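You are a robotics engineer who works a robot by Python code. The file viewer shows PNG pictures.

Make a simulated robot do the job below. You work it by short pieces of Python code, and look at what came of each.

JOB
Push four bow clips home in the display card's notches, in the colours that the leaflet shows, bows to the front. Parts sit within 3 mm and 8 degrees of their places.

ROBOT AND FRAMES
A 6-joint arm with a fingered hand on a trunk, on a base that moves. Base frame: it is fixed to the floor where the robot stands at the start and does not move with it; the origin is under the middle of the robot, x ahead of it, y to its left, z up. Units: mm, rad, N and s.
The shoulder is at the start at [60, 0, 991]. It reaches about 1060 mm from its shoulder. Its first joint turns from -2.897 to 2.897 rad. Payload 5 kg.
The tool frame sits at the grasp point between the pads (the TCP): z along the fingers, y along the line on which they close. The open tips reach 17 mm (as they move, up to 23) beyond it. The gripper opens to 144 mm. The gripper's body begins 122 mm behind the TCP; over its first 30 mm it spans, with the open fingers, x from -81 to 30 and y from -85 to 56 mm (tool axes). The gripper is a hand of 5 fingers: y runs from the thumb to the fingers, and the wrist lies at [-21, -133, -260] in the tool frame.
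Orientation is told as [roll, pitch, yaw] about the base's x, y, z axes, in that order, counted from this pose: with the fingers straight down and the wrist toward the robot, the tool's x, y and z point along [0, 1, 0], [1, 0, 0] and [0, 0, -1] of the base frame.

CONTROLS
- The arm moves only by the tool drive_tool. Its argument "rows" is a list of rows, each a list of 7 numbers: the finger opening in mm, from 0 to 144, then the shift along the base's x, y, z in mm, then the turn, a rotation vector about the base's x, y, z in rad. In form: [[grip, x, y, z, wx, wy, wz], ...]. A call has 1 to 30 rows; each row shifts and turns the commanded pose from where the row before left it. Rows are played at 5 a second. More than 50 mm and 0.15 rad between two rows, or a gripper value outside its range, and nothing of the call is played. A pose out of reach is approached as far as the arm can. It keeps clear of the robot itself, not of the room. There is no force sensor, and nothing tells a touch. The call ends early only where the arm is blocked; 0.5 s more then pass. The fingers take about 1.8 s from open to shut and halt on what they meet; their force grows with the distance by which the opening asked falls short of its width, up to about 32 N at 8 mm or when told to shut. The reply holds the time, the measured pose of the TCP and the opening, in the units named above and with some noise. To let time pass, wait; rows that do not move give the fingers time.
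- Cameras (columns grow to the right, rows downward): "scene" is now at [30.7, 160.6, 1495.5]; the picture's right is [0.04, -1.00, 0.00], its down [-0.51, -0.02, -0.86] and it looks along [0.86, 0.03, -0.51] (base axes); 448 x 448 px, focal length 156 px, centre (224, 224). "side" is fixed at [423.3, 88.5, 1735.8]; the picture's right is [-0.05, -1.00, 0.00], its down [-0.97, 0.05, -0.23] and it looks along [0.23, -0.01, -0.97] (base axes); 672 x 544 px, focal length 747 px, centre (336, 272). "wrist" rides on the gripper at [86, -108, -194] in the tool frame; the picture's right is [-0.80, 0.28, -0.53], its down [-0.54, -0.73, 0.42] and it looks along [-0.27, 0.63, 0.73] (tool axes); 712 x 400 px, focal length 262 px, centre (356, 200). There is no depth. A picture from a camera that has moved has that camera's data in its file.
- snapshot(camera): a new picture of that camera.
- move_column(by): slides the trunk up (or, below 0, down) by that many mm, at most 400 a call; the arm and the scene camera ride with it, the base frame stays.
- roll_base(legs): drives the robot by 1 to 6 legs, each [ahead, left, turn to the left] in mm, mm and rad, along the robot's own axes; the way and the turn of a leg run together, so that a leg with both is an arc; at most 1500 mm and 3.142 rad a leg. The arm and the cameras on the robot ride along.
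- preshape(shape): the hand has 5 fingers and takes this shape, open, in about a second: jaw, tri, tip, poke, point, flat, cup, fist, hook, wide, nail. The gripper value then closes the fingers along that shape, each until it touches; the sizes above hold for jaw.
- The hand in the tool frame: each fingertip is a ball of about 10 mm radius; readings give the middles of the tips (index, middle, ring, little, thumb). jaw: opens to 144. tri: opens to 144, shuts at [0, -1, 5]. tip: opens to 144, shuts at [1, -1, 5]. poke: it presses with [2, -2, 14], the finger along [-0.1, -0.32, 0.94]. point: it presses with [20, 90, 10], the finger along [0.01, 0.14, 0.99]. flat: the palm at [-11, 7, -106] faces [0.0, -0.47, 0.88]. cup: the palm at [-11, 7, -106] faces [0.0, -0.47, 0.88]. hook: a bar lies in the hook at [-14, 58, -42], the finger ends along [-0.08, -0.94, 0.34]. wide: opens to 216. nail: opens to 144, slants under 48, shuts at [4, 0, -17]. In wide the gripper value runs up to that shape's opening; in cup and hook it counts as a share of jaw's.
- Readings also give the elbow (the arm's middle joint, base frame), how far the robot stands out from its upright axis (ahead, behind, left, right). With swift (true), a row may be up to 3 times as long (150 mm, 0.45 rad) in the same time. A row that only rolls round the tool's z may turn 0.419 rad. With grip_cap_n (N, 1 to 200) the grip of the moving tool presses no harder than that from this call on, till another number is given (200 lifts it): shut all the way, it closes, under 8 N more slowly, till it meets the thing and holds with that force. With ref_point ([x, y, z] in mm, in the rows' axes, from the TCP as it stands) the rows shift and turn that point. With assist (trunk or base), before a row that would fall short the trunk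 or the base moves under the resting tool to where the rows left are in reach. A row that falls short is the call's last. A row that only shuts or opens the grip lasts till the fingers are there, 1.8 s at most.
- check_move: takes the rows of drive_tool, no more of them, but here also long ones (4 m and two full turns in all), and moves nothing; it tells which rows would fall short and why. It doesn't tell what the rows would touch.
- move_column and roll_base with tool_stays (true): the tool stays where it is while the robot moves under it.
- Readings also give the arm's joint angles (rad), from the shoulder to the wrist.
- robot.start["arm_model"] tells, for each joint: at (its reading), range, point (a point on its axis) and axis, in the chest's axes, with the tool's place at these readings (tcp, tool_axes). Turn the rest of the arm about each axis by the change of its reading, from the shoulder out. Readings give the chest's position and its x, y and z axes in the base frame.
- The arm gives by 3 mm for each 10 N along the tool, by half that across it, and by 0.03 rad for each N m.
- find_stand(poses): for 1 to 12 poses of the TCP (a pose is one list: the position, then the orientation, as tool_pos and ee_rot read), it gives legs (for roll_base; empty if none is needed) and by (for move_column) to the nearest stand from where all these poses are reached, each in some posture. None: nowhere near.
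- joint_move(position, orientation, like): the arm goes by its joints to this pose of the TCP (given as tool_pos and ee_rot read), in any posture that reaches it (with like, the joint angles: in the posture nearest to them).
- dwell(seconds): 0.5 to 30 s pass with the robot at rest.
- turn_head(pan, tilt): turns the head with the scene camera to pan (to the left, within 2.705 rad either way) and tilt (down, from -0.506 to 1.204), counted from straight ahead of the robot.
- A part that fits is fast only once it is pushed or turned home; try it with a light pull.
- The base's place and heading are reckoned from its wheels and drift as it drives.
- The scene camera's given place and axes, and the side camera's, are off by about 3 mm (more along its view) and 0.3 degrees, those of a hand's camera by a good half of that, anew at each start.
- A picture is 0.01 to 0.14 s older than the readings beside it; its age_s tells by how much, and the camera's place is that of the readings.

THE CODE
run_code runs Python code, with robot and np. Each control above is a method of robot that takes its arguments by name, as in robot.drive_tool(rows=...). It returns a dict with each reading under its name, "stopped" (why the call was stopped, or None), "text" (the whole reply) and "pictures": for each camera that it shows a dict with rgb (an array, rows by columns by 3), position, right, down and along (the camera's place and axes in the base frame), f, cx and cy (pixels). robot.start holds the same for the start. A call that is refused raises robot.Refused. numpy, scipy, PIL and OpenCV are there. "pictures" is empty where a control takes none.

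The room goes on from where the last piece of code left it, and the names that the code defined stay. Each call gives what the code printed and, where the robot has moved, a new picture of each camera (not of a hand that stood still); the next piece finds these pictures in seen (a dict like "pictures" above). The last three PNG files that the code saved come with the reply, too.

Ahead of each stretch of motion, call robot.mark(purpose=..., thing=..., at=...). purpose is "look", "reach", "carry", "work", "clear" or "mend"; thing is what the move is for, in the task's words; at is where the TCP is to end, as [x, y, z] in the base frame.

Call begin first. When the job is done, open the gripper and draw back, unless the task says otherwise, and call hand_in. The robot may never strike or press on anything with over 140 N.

Request:
begin()

```text
The code runs in /workdir/runs/start0.
t: 0.0
tool_pos: [519.5, 196.7, 1093.1]
ee_rot: [-0.003, 0.0, 0.0]
finger_gap: 143.7
shape: jaw
fingertips: [[9.3, 80.8, 5.2], [-15.8, 82.3, 6.0], [-38.5, 82.9, 1.0], [-61.0, 79.8, -26.3], [-0.1, -82.7, 2.7]]
joint angles: [-0.49, -0.227, 0.0, 1.869, -0.656, 1.107, 0.319]
elbow: [25.7, -19.1, 1345.5]
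trunk travel left (down, up): [-400.0, 190.0]
robot x, y, heading: [-2.4, 1.1, 0.001]
stands out: [628.0, 319.0, 319.0, 319.0]
chest position: [1.5, 0.2, 990.5]
chest axes: [[1.0, 0.0, -0.0004], [0.0, 1.0, -0.0008], [0.0004, 0.0008, 1.0]]
head pan, tilt: [0.04, 0.538]
at 0 s; pictures: scene, wrist, side
```

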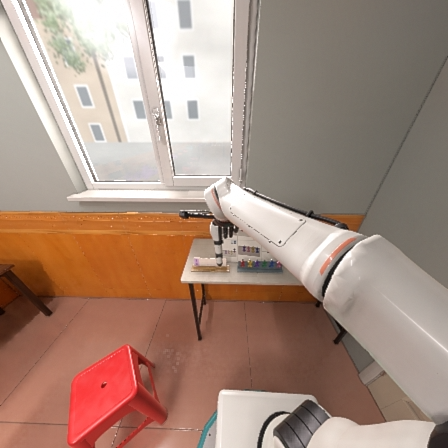

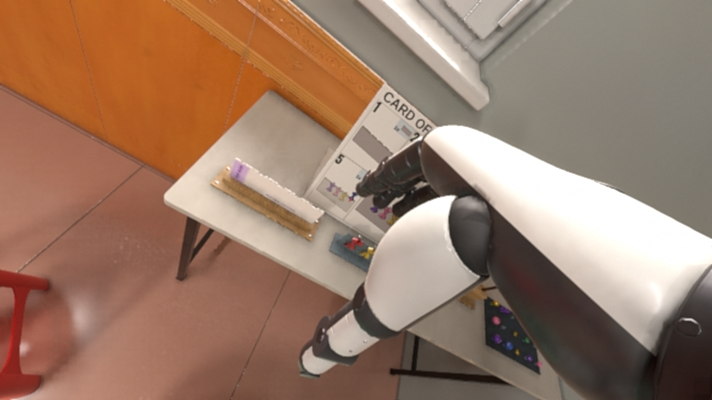

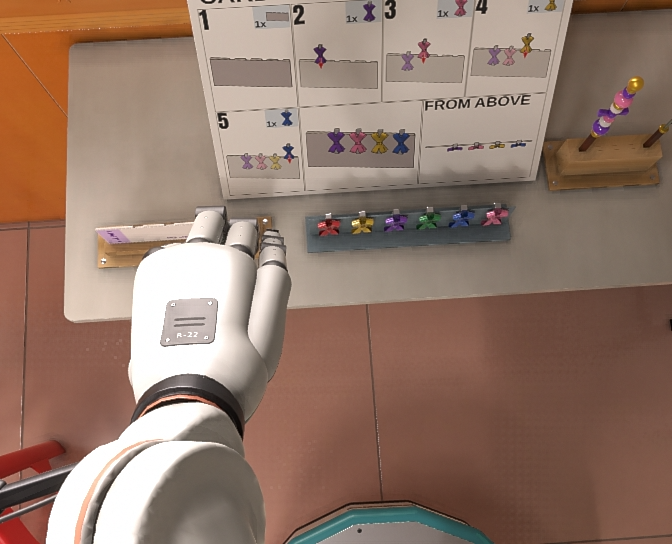

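```python
from PIL import Image
import cv2, json
S=robot.start
print(S.keys())
print(S['arm_model'])
P=S['pictures']
for k,v in P.items():
    print(k,{a:(b if a!='rgb' else b.shape) for a,b in v.items()})
def crop(p,box,s,name):
    im=Image.fromarray(np.asarray(p['rgb']).astype(np.uint8)).crop(box)
    im=im.resize((im.width*s,im.height*s),Image.LANCZOS); im.save(name); return im
crop(P['side'],(180,0,580,210),3,'a.png')
crop(P['side'],(295,185,525,265),6,'b.png')
crop(P['wrist'],(190,130,400,290),6,'c.png')
```

```text
dict_keys(['stopped', 'text', 't', 'tool_pos', 'ee_rot', 'finger_gap', 'shape', 'fingertips', 'joint angles', 'elbow', 'trunk travel left (down, up)', 'robot x, y, heading', 'stands out', 'chest position', 'chest axes', 'head pan, tilt', 'pictures', 'arm_model'])
{'at': [-0.49044, -0.22672, 0.0, 1.86872, -0.65572, 1.10567, 0.3187], 'range': [[-2.86234, 2.86234], [-1.46608, 2.05949], [0.0, 0.0], [0.03491, 2.56563], [-2.86234, 2.86234], [-2.86234, 2.86234], [-3.00197, 3.00197]], 'point': [[59.7, -0.6, -171.4], [59.6, -0.8, 0.3], [38.5, -12.1, 103.7], [22.9, -20.5, 353.7], [140.9, 42.4, 383.5], [386.4, 173.5, 363.9], [428.5, 173.6, 308.0]], 'axis': [[0.0004, 0.0008, -1.0], [-0.471, 0.8821, 0.0005], [0.0, 0.0, 0.0], [-0.471, 0.8821, 0.0005], [0.8799, 0.4699, -0.0704], [0.0839, 0.8232, -0.5616], [0.6018, 0.0014, -0.7986]], 'slides': [False, False, False, False, False, False, False], 'tcp': [519.7, 195.2, 103.7], 'tool_axes': [[-0.0005, 1.0, 0.0014], [1.0, 0.0005, 0.0], [0.0, 0.0014, -1.0]]}
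scene {'position': array([  30.7,  160.6, 1495.5]), 'right': array([ 4.030e-02, -9.992e-01,  8.000e-04]), 'down': array([-0.5115, -0.0213, -0.859 ]), 'along': array([ 0.8584,  0.0342, -0.5119]), 'f': 155.9, 'cx': 224.0, 'cy': 224.0, 'age_s': 0.03, 'rgb': (448, 448, 3)}
wrist {'position': array([ 410.4,  282.7, 1287.7]), 'right': array([ 0.2849, -0.7966,  0.5332]), 'down': array([-0.7262, -0.5424, -0.4224]), 'along': array([ 0.6257, -0.2668, -0.733 ]), 'f': 261.8, 'cx': 356.0, 'cy': 200.0, 'age_s': 0.024, 'rgb': (400, 712, 3)}
side {'position': array([ 423.3,   88.5, 1735.8]), 'right': array([-0.0498, -0.9988,  0.    ]), 'down': array([-0.9708,  0.0485, -0.235 ]), 'along': array([ 0.2347, -0.0117, -0.972 ]), 'f': 747.3, 'cx': 336.0, 'cy': 272.0, 'age_s': 0.103, 'rgb': (544, 672, 3)}
at 0 s; pictures: a.png, b.png, c.png
```

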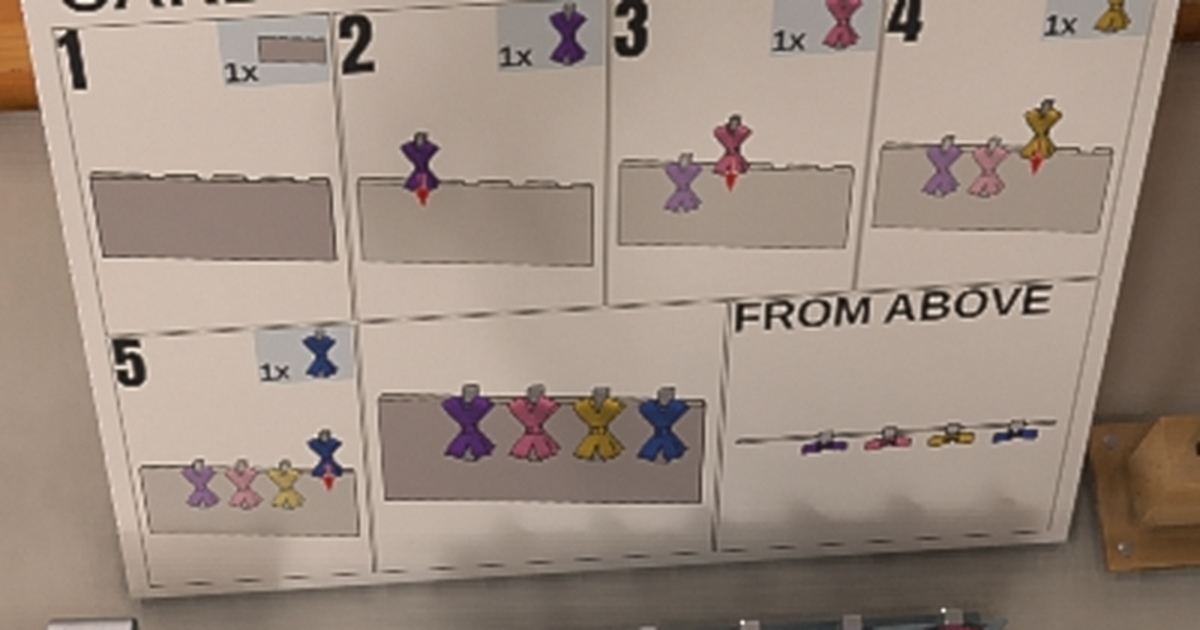

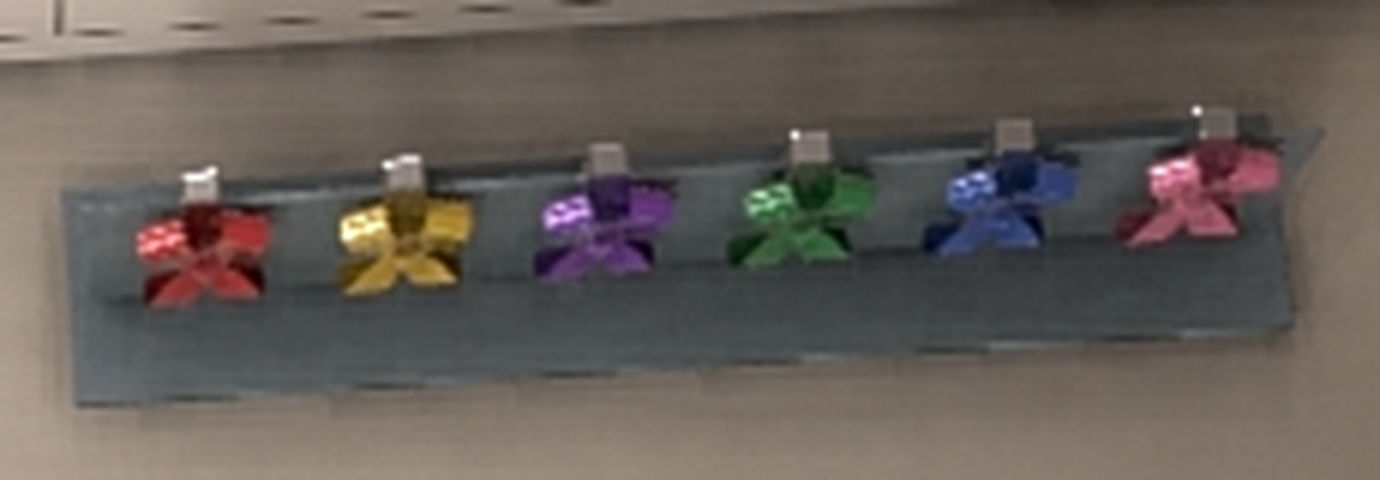

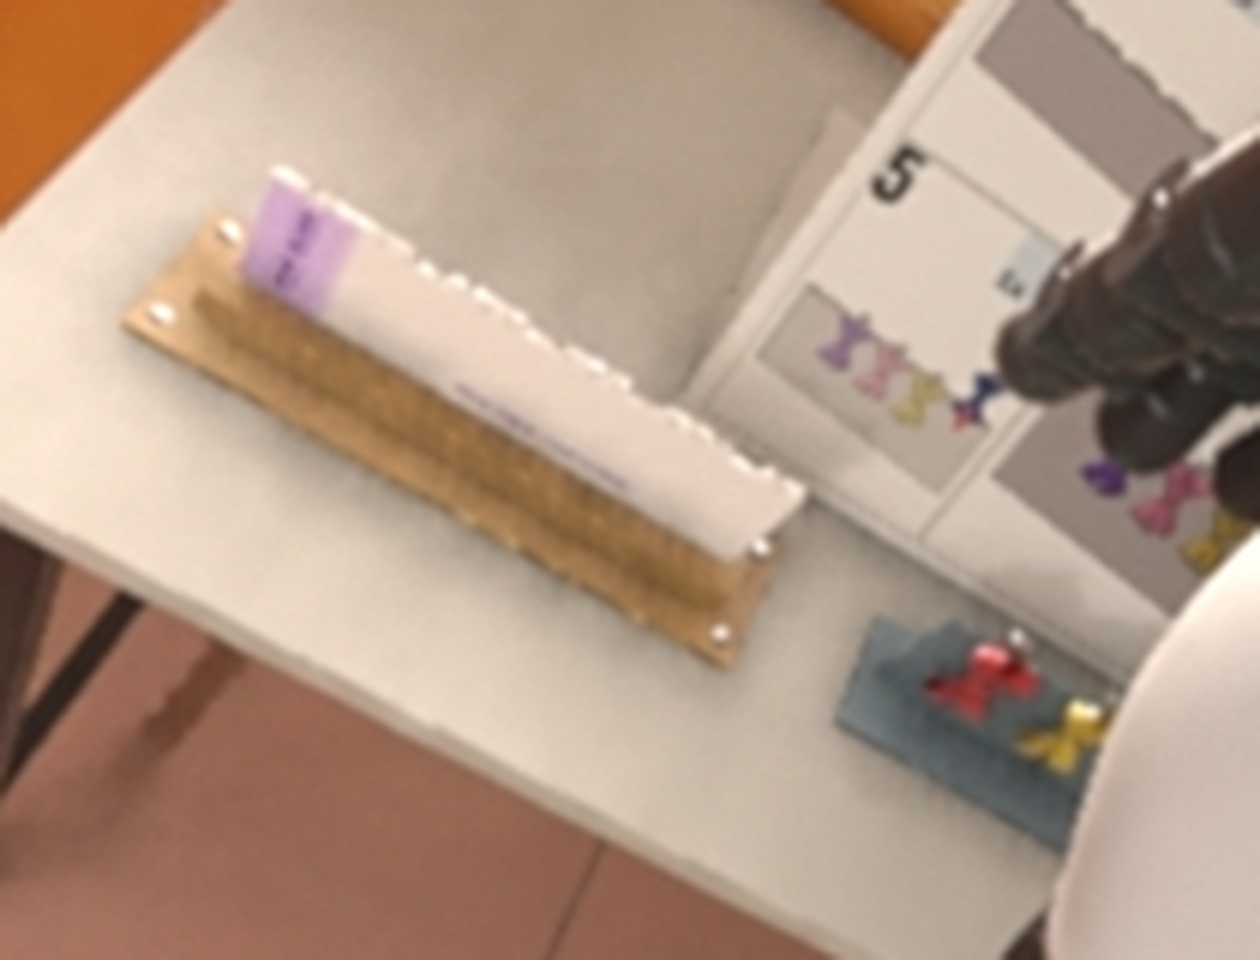

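```python
def ray(p,u,v):
    d=p['along']+p['right']*(u-p['cx'])/p['f']+p['down']*(v-p['cy'])/p['f']
    return np.array(p['position'],float), d/np.linalg.norm(d)
def proj(p,X):
    d=np.asarray(X,float)-p['position']
    z=d@p['along']
    return np.stack([p['cx']+p['f']*(d@p['right'])/z, p['cy']+p['f']*(d@p['down'])/z],-1)
def atz(p,u,v,z):
    o,d=ray(p,u,v); return o+d*(z-o[2])/d[2]
def tri(*obs):
    A=np.zeros((3,3));b=np.zeros(3)
    for p,u,v in obs:
        o,d=ray(p,u,v);M=np.eye(3)-np.outer(d,d);A+=M;b+=M@o
    X=np.linalg.solve(A,b)
    return X,[np.round(proj(p,X)-[u,v],2) for p,u,v in obs]
def avg(cam,n=8):
    ps=[robot.snapshot(camera=cam)['pictures'][cam] for i in range(n)]
    p=dict(ps[-1]); p['rgb']=np.mean([q['rgb'].astype(float) for q in ps],0)
    for k in ['position','right','down','along']: p[k]=np.mean([q[k] for q in ps],0)
    p['sd']=np.std([q['rgb'].astype(float) for q in ps],0).mean()
    return p
def zoom(p,box,s,name,pts=None,gamma=1.0,grid=10):
    from PIL import ImageDraw
    a=np.clip(255*(np.asarray(p['rgb'],float)/255)**gamma,0,255).astype(np.uint8)
    im=Image.fromarray(a).crop(box)
    im=im.resize((im.width*s,im.height*s),Image.BICUBIC)
    d=ImageDraw.Draw(im)
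    if grid:
        for u in range((box[0]+grid-1)//grid*grid,box[2],grid):
            d.line([((u-box[0])*s,0),((u-box[0])*s,8)],fill=(255,255,0)); d.text(((u-box[0])*s+2,8),str(u),fill=(255,255,0))
        for v in range((box[1]+grid-1)//grid*grid,box[3],grid):
            d.line([(0,(v-box[1])*s),(8,(v-box[1])*s)],fill=(255,255,0)); d.text((9,(v-box[1])*s-5),str(v),fill=(255,255,0))
    if pts is not None:
        for u,v in pts:
            x,y=(u-box[0])*s,(v-box[1])*s
            d.line([(x-4,y),(x+4,y)],fill=(0,255,0));d.line([(x,y-4),(x,y+4)],fill=(0,255,0))
    if name: im.save(name)
    return im
side0=avg('side');wr0=avg('wrist');sc0=avg('scene')
print(side0['sd'],wr0['sd'],sc0['sd'])
zoom(side0,(85,195,295,280),6,'a.png')
zoom(sc0,(175,225,305,295),10,'b.png')
zoom(side0,(300,195,420,260),11,'c.png')
```

```text
0.7020259926629698 5.511752955177185 0.6889543770783793
at 0 s; pictures: a.png, b.png, c.png
```

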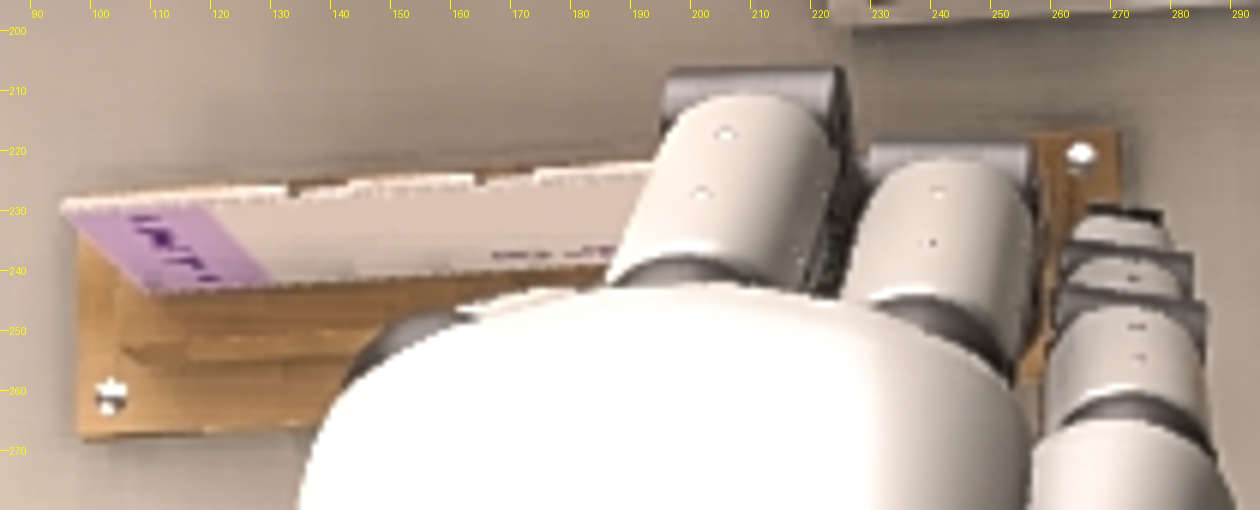

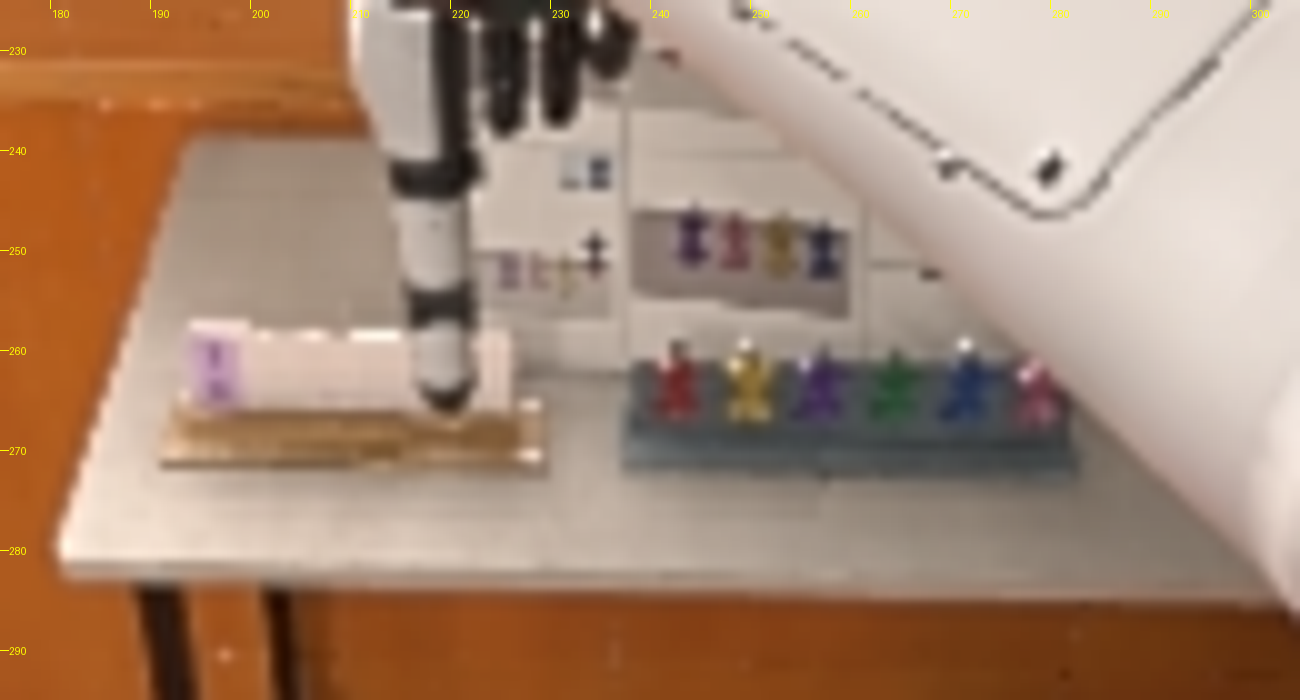

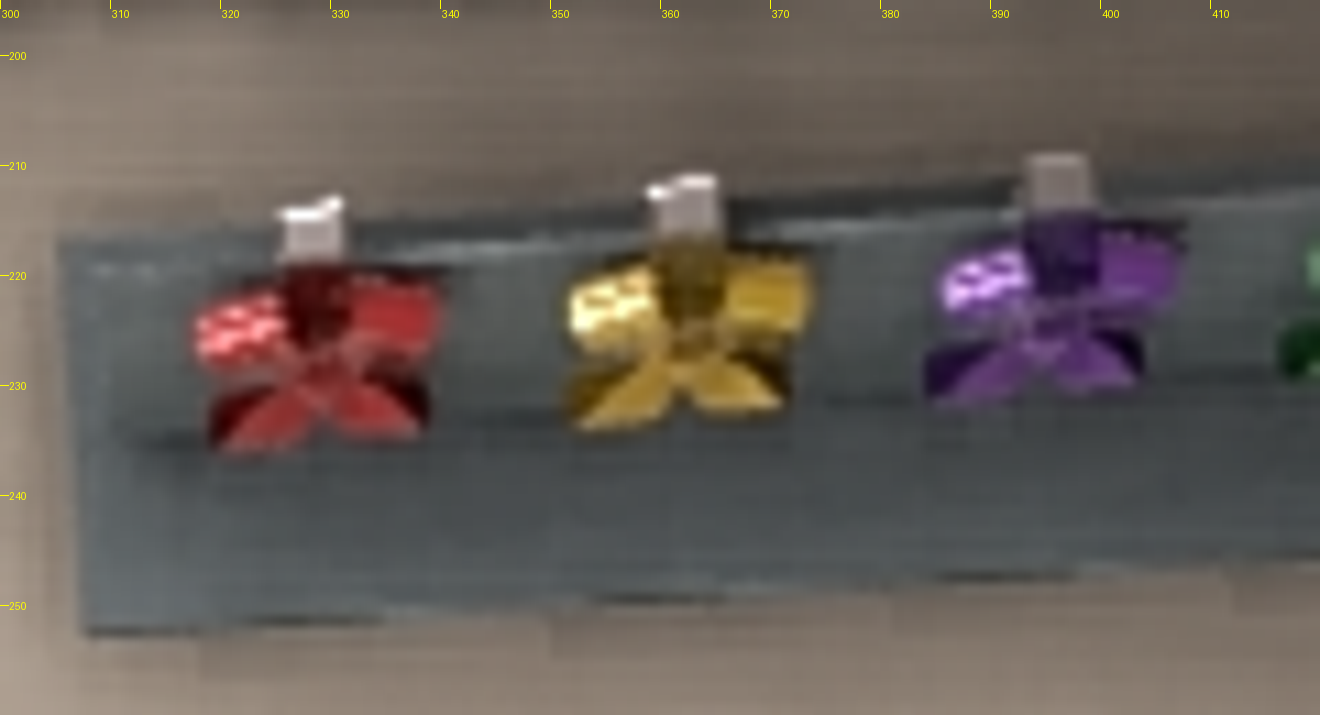

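```python
np.set_printoptions(precision=2,suppress=True,linewidth=160)
w=lambda x,y:(wr0,190+x/6,130+y/6)
print('card TL',tri((side0,95.3,229),w(275,172),(sc0,193.8,257.3)))
print('card BL',tri((side0,109.3,244),w(240,275)))
print('screw FL',tri((side0,103.3,261),w(160,315)))
print('screw BR',tri((side0,265,220.5),w(760,548),(sc0,228.2,265.5)))
print('base FL',tri((side0,98.3,268),w(123,322),(sc0,191,271.5)))
print('rack FL',tri((side0,307.5,252.5),w(835,718),(sc0,237.2,271.5)))
print('red head',tri((side0,328.5,216),w(1017,638),(sc0,242.7,259.8)))
print('yel head',tri((side0,362.3,214),(sc0,249.5,259.8)))
print('table FL',tri((side0,64.5,319),(wr0,164,198),(sc0,180.5,281)))
print('card TR',tri(w(805,490),(sc0,226.2,258.3)))
zoom(wr0,(200,145,400,275),6,'a.png')
zoom(side0,(405,190,525,255),11,'c.png')
```

```text
card TL (array([699.98, 366.51, 863.85]), [array([1.15, 1.73]), array([ 2.93, -1.44]), array([-0.69,  0.44])])
card BL (array([704.66, 372.26, 786.  ]), [array([1.25, 0.58]), array([-0.45, -0.8 ])])
screw FL (array([687.79, 386.44, 764.64]), [array([1.06, 0.49]), array([-0.4 , -0.69])])
screw BR (array([728.81, 165.96, 778.25]), [array([1.92, 0.91]), array([ 1.21, -0.83]), array([-0.62,  0.26])])
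base FL (array([674.52, 387.65, 776.59]), [array([2.19, 1.01]), array([ 1.85, -0.46]), array([-0.84,  0.09])])
rack FL (array([681.95, 111.59, 779.21]), [array([1.37, 0.5 ]), array([ 1.26, -0.54]), array([-0.61,  0.28])])
red head (array([710.03,  81.74, 846.79]), [array([1.46, 0.03]), array([ 1.31, -0.3 ]), array([-0.65,  0.33])])
yel head (array([708.44,  40.34, 852.91]), [array([1.07, 0.14]), array([-0.23, -0.05])])
table FL (array([608.26, 431.05, 771.78]), [array([2.6 , 1.68]), array([ 1.25, -1.52]), array([-0.58,  0.07])])
card TR (array([709.08, 177.07, 855.25]), [array([ 1.65, -0.32]), array([-0.43,  0.39])])
at 0 s; pictures: a.png, c.png
```

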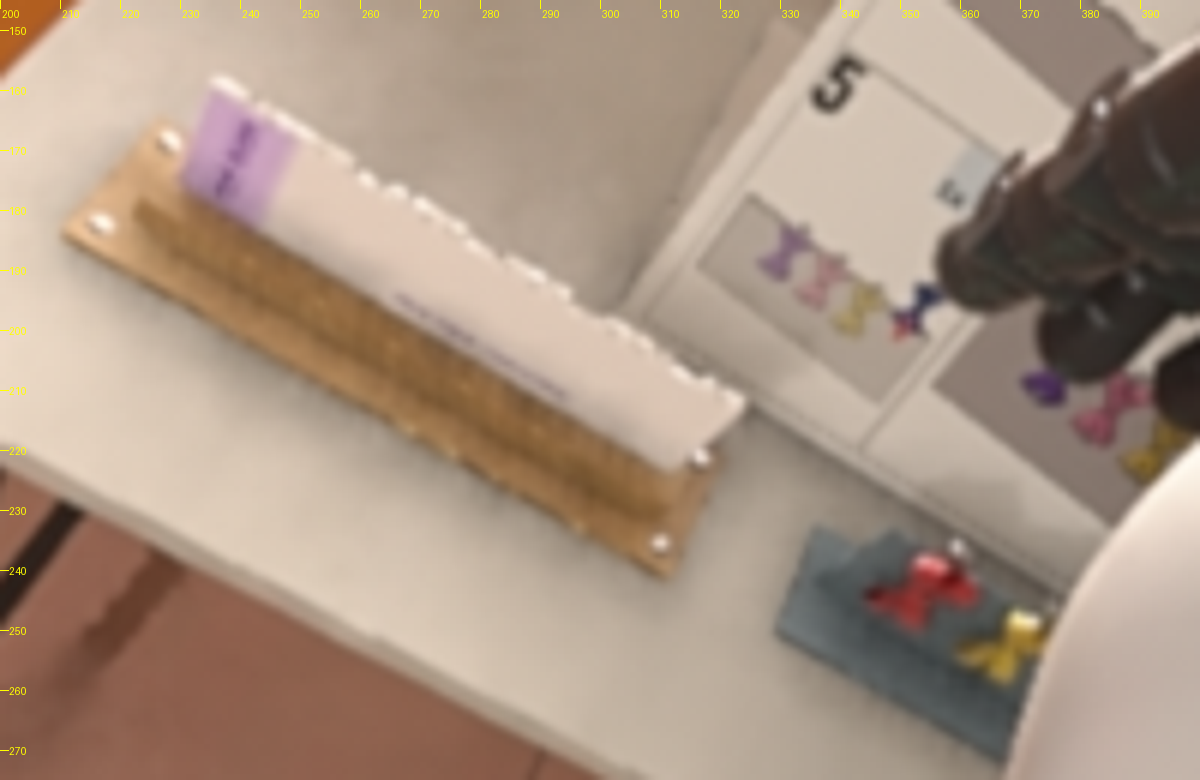

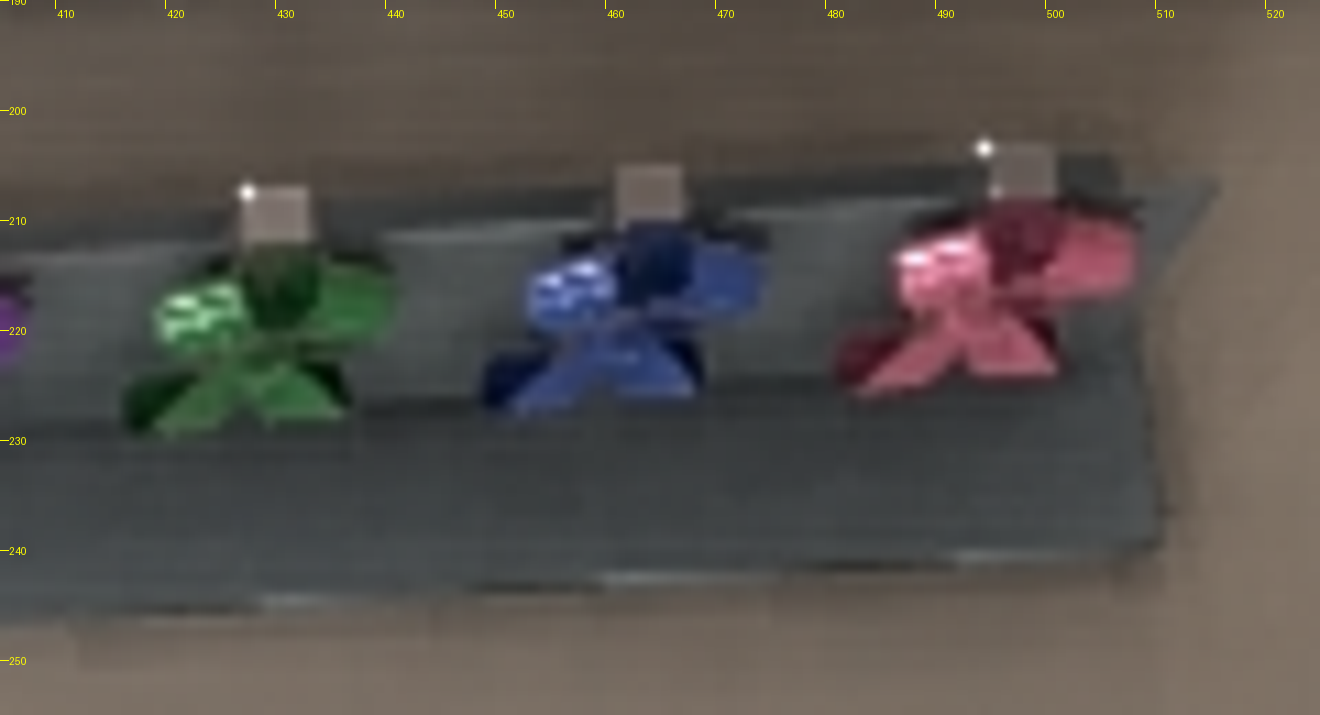

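```python
zoom(wr0,(290,60,470,230),6,'a.png')
zoom(side0,(175,0,345,210),5,'b.png')
zoom(sc0,(170,170,320,295),8,'c.png')
```

```text
at 0 s; pictures: a.png, b.png, c.png
```

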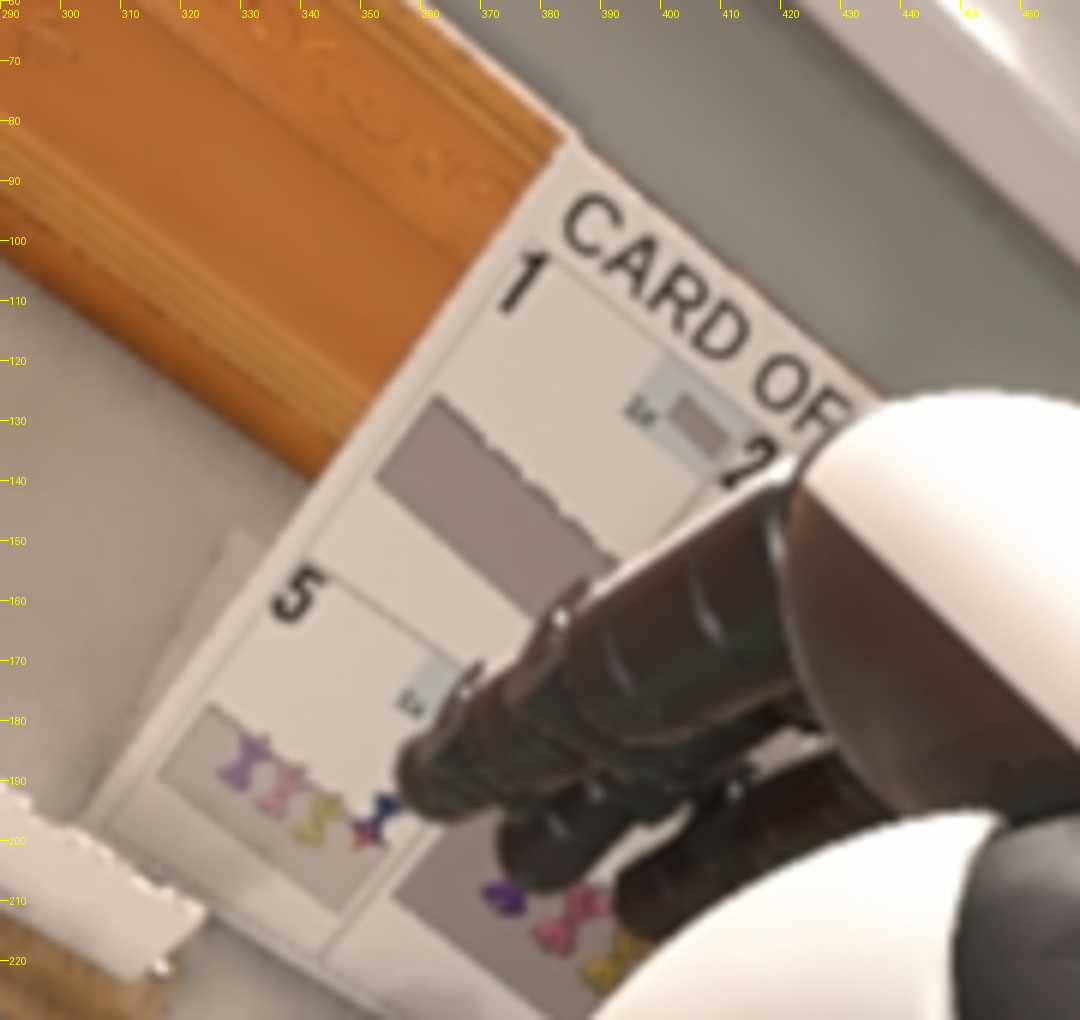

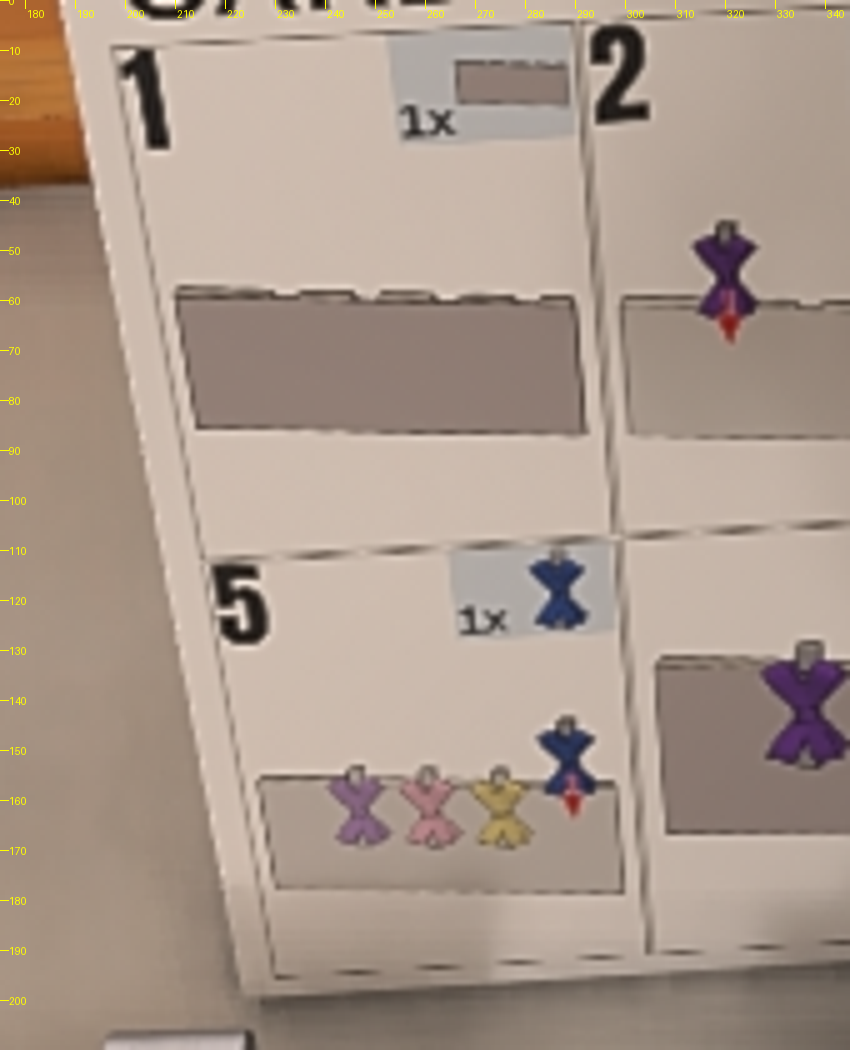

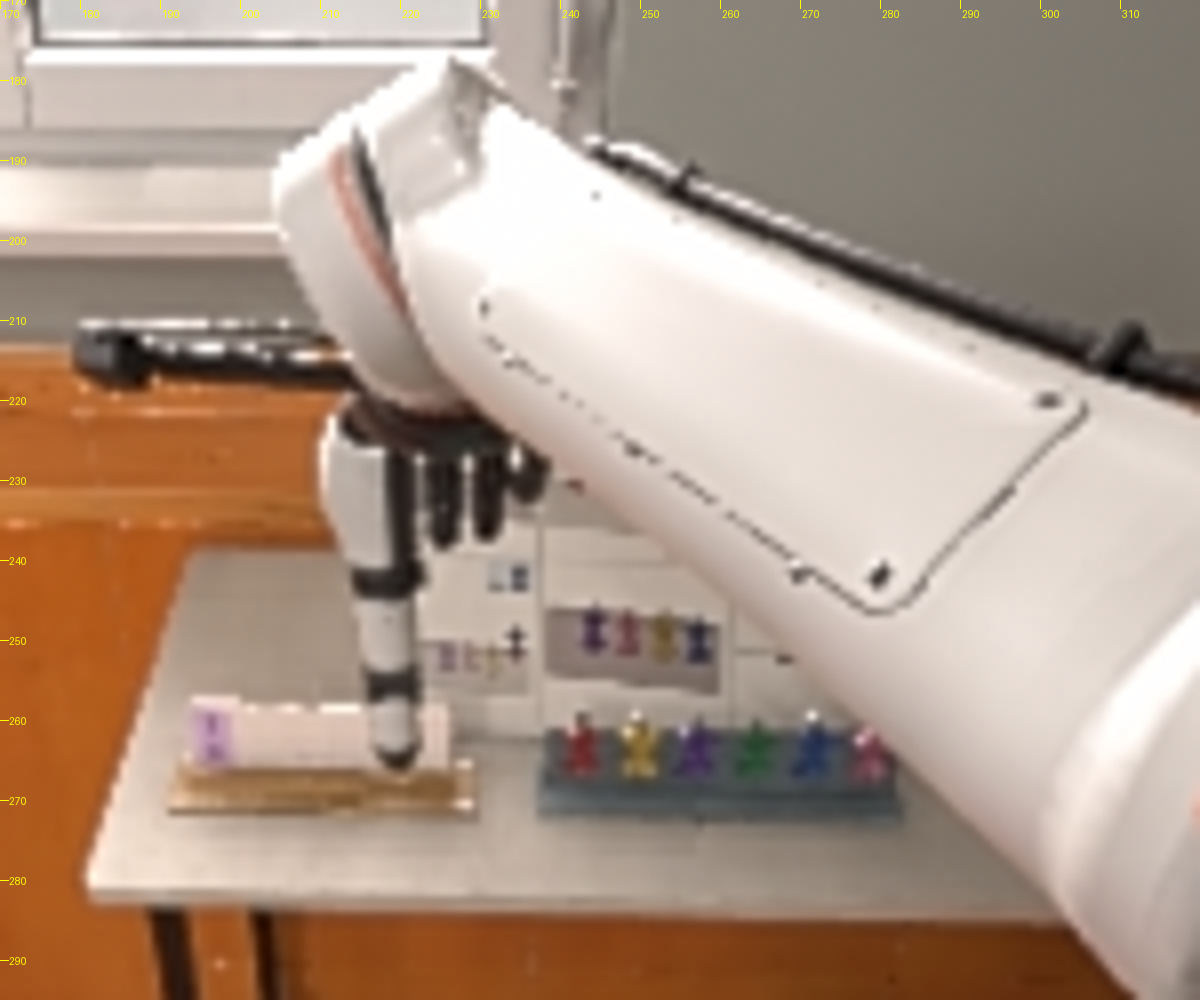

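```python
w=lambda x,y:(wr0,290+x/6,60+y/6)
s=lambda x,y:(side0,175+x/5,y/5)
print(tri(w(437,395),s(176,290)))
print(tri(w(373,477),s(197,427)))
print(tri(w(212,703),s(259,776)))
print(tri(w(157,776),s(276,886)))
print(tri(w(320,958),s(650,951)))
print(tri(w(664,348),s(388,38)))
print(tri(w(392,893),s(666,832)))
print(atz(side0,224,199.5,773),atz(side0,535,180,773))
for u,v in [(328.5,216),(362.3,214),(396,211.6),(430,209.4),(464,207.3),(498,205.3)]: print(atz(side0,u,v,848))
print(robot.check_move(rows=[[40,190,-197,-250,0,0,0],[40,0,320,0,0,0,0]])['text'])
```

```text
(array([869.69, 210.06, 959.99]), [array([-0.14, -0.36]), array([0.61, 0.34])])
(array([851.92, 210.62, 928.33]), [array([-0.11, -0.27]), array([0.44, 0.26])])
(array([800.31, 208.93, 837.91]), [array([-0.21, -0.62]), array([0.93, 0.67])])
(array([782.59, 209.15, 804.9 ]), [array([-0.23, -0.75]), array([1.1 , 0.84])])
(array([767.23, 112.04, 783.57]), [array([-0.13, -0.65]), array([0.81, 0.85])])
(array([ 899.45,  156.13, 1011.08]), [array([0.05, 0.13]), array([-0.24, -0.15])])
(array([787.59, 105.94, 818.64]), [array([-0.1 , -0.45]), array([0.59, 0.57])])
[764.47 223.7  773.  ] [ 771.39 -201.08  773.  ]
[709.76  83.56 848.  ]
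[710.27  41.39 848.  ]
[711.31  -0.76 848.  ]
[712.07 -43.32 848.  ]
[712.71 -85.93 848.  ]
[ 713.21 -128.59  848.  ]
every row is in reach
fingertips at the last pose, as now bent (base frame): [[791.0, 328.0, 839.0], [792.0, 303.0, 838.0], [793.0, 280.0, 844.0], [790.0, 258.0, 870.0], [627.0, 319.0, 841.0]]
at 0 s; pictures: scene, wrist, side
```

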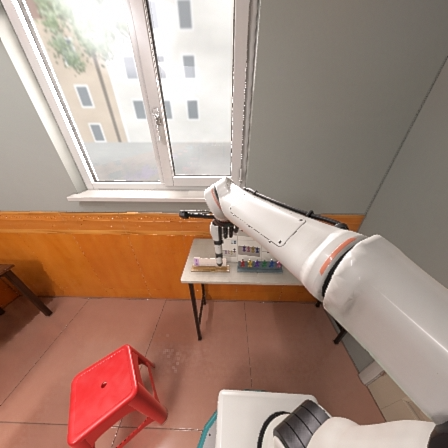

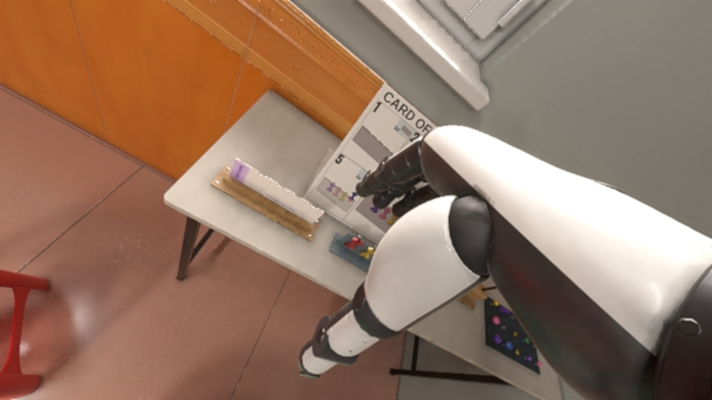

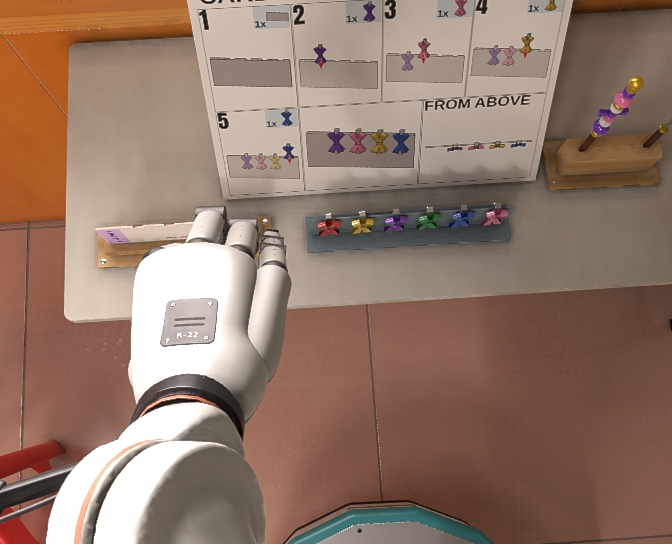

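```python
from scipy.spatial.transform import Rotation as Rot
R0=np.array([[0,1,0],[1,0,0],[0,0,-1]],float).T
def Rtool(rpy): return Rot.from_euler('xyz',rpy).as_matrix()@R0
def state(n=10):
    rs=[robot.snapshot(camera='scene') for i in range(n)]
    return np.mean([r['tool_pos'] for r in rs],0),np.mean([r['ee_rot'] for r in rs],0),rs[-1]
r=robot.snapshot(camera='scene');print(r.keys())
robot.mark(purpose='reach',thing='purple bow clip',at=[711,-1,840])
r=robot.preshape(shape='tip');print(r['text'])
```

```text
dict_keys(['stopped', 'text', 'taken', 'pictures'])
t: 0.9
tool_pos: [519.4, 196.3, 1093.1]
ee_rot: [-0.005, 0.0, 0.0]
finger_gap: 139.9
shape: tip
fingertips: [[0.4, 76.0, 6.0], [-13.2, -4.5, -61.1], [-37.1, -10.9, -76.0], [-52.1, -12.6, -79.4], [-0.1, -82.7, 2.7]]
joint angles: [-0.49, -0.227, 0.0, 1.869, -0.658, 1.107, 0.319]
elbow: [21.6, -19.9, 1342.5]
trunk travel left (down, up): [-400.0, 190.0]
robot x, y, heading: [-2.4, 1.1, 0.001]
stands out: [610.0, 319.0, 319.0, 319.0]
chest position: [1.5, 0.2, 990.5]
chest axes: [[1.0, 0.0, -0.0004], [0.0, 1.0, -0.0008], [0.0004, 0.0008, 1.0]]
head pan, tilt: [0.04, 0.538]
at 1 s; pictures: scene, wrist, side
```

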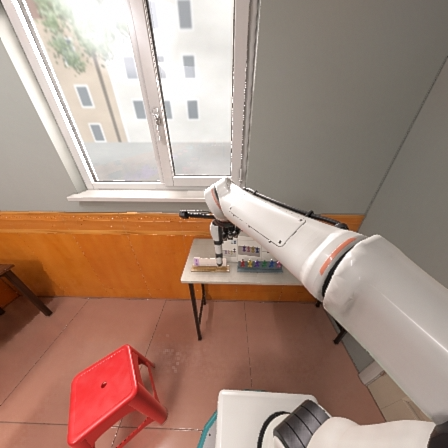

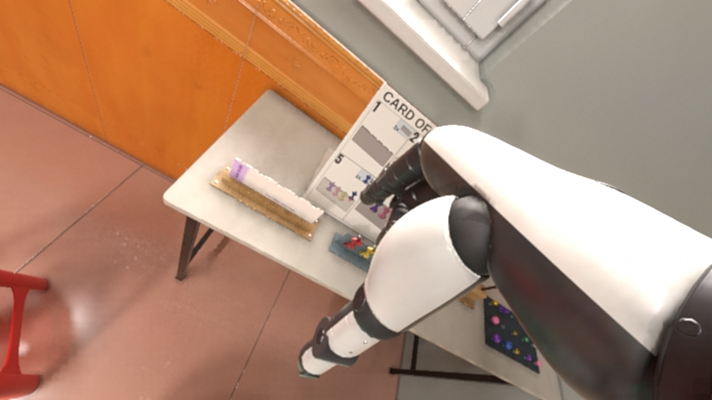

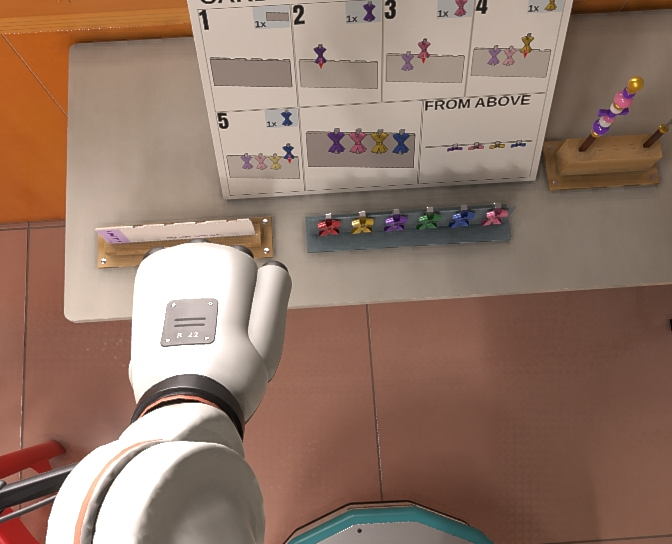

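```python
side1=avg('side');wr1=avg('wrist',16)
zoom(side1,(88,205,280,275),7,'a.png')
cmd=np.array([519.5,196.6,1093.1]); cmdR=Rot.from_rotvec([-0.003,0,0]); grip=140.
LOG=[]
def path(pts,g=None,rpy=None,vmax=35,n=None,gspan=(0,1),**kw):
    """smooth path through pts (commanded positions); g = end opening; rpy = end orientation"""
    global cmd,cmdR,grip
    pts=[np.array(p,float) for p in pts]
    Pn=np.array([cmd]+pts)
    seg=np.linalg.norm(np.diff(Pn,axis=0),axis=1); L=seg.sum()
    g1=grip if g is None else g
    R1=cmdR if rpy is None else Rot.from_euler('xyz',rpy)
    dv=(R1*cmdR.inv()).as_rotvec()
    if n is None: n=max(2,int(np.ceil(max(L*1.5/vmax,np.linalg.norm(dv)*1.5/0.12))))
    t=np.arange(1,n+1)/n; sN=3*t**2-2*t**3
    if len(Pn)>2:
        from scipy.interpolate import PchipInterpolator
        Q=PchipInterpolator(np.r_[0,np.cumsum(seg)]/L,Pn)(sN)
    else: Q=cmd+(pts[-1]-cmd)*sN[:,None]
    D=np.diff(np.vstack([cmd,Q]),axis=0); ds=np.diff(np.r_[0,sN])
    gs=np.clip((t-gspan[0])/(gspan[1]-gspan[0]),0,1)
    rows=[[float(grip+(g1-grip)*gs[i])]+[float(a) for a in D[i]]+[float(a) for a in dv*ds[i]] for i in range(n)]
    r=robot.drive_tool(rows=rows,**kw)
    cmd=pts[-1].copy();cmdR=R1;grip=g1
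    LOG.append(r)
    print('cmd',cmd,'meas',r['tool_pos'],r['ee_rot'],'gap',r['finger_gap'],'stopped',r['stopped'],'t',r['t'])
    print('  tips',r['fingertips'][0],r['fingertips'][4])
    return r
robot.mark(purpose='reach',thing='purple bow clip',at=[711,-1,840])
r=path([[660,70,945]],g=44,rpy=[0,0,0.018])
print(r['text'])
wr2=avg('wrist',16); side2=avg('side')
zoom(wr2,(0,0,712,400),2,'b.png',grid=50)
```

```text
cmd [660.  70. 945.] meas [661.0, 69.9, 945.3] [0.001, -0.001, 0.015] gap 42.1 stopped None t 4.2
  tips [-0.5, 31.7, 5.5] [-0.2, -33.0, 4.1]
t: 4.2
tool_pos: [661.0, 69.9, 945.3]
ee_rot: [0.001, -0.001, 0.015]
finger_gap: 42.1
shape: tip
fingertips: [[-0.5, 31.7, 5.5], [-11.2, -6.1, -66.4], [-35.1, -10.2, -78.4], [-51.7, -12.6, -87.9], [-0.2, -33.0, 4.1]]
joint angles: [-0.096, 0.113, 0.0, 1.876, -0.248, 0.59, 0.0]
elbow: [137.3, 10.1, 1334.8]
joints allow a turn about the tool's z of: [2.269, 0.0]
trunk travel left (down, up): [-400.0, 190.0]
robot x, y, heading: [-2.4, 1.1, 0.001]
stands out: [728.0, 319.0, 319.0, 319.0]
chest position: [2.0, -0.1, 990.5]
chest axes: [[1.0, 0.0, -0.0009], [0.0, 1.0, -0.0005], [0.0009, 0.0005, 1.0]]
head pan, tilt: [0.04, 0.538]
at 4 s; pictures: scene, wrist, side, a.png, b.png
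```

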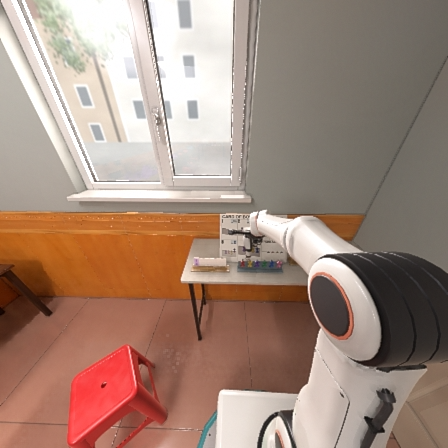

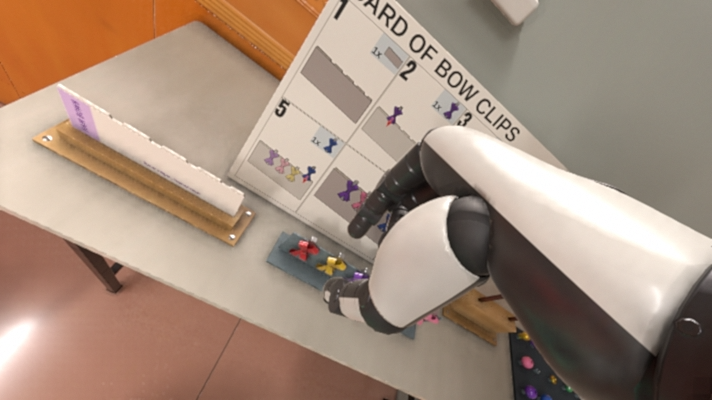

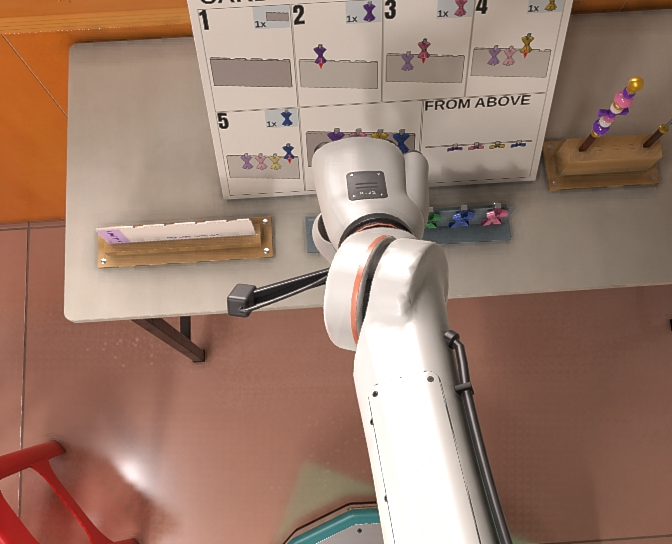

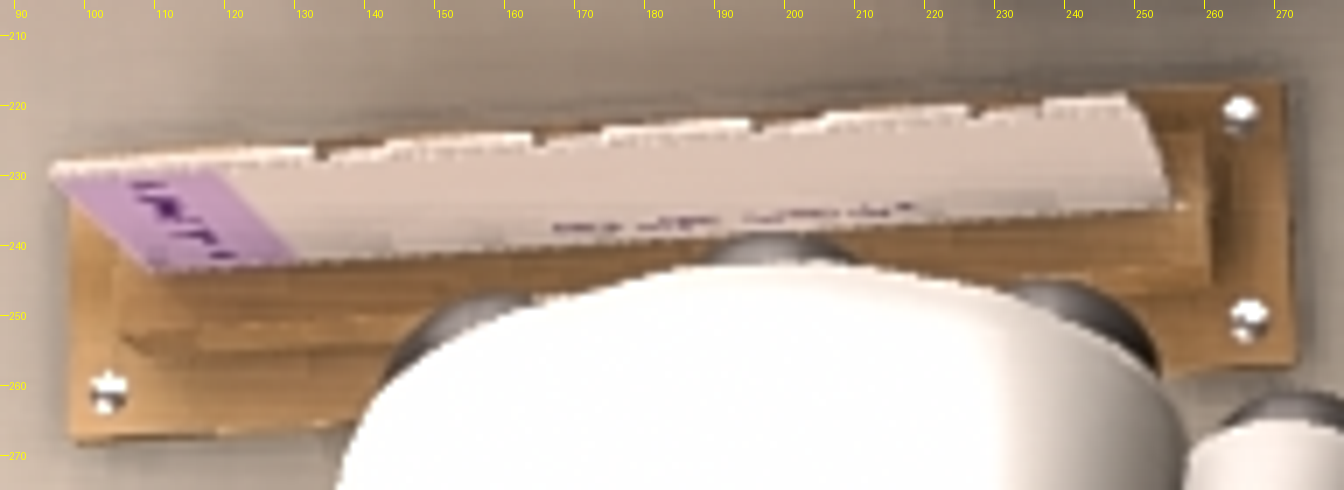

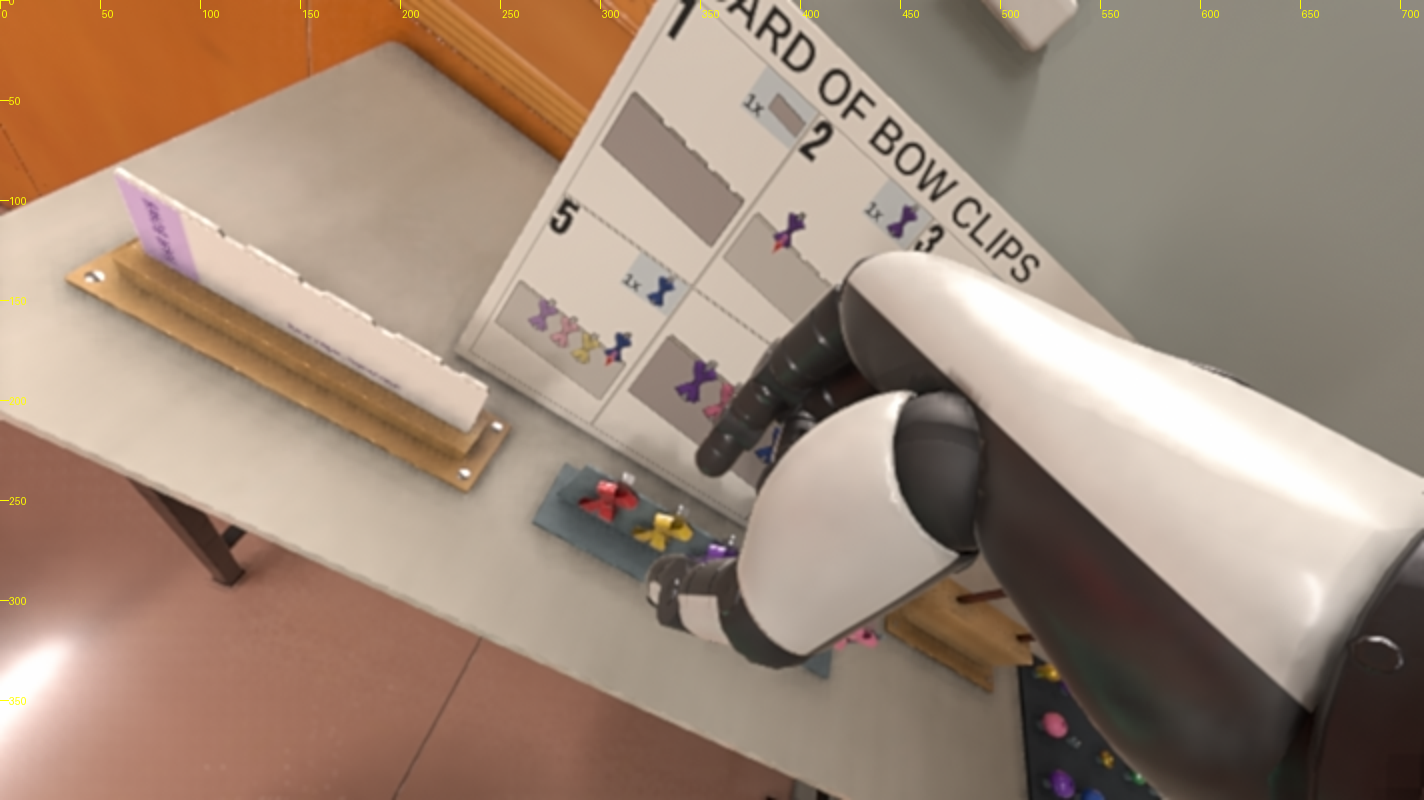

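```python
zoom(wr2,(260,220,380,300),11,'a.png')
zoom(wr2,(25,75,265,255),6,'b.png')
zoom(side1,(300,120,540,175),6,'c.png')
print(wr2['position'],wr2['sd'])
```

```text
[ 549.4  153.  1141.2] 3.719334270351321
at 4 s; pictures: a.png, b.png, c.png
```

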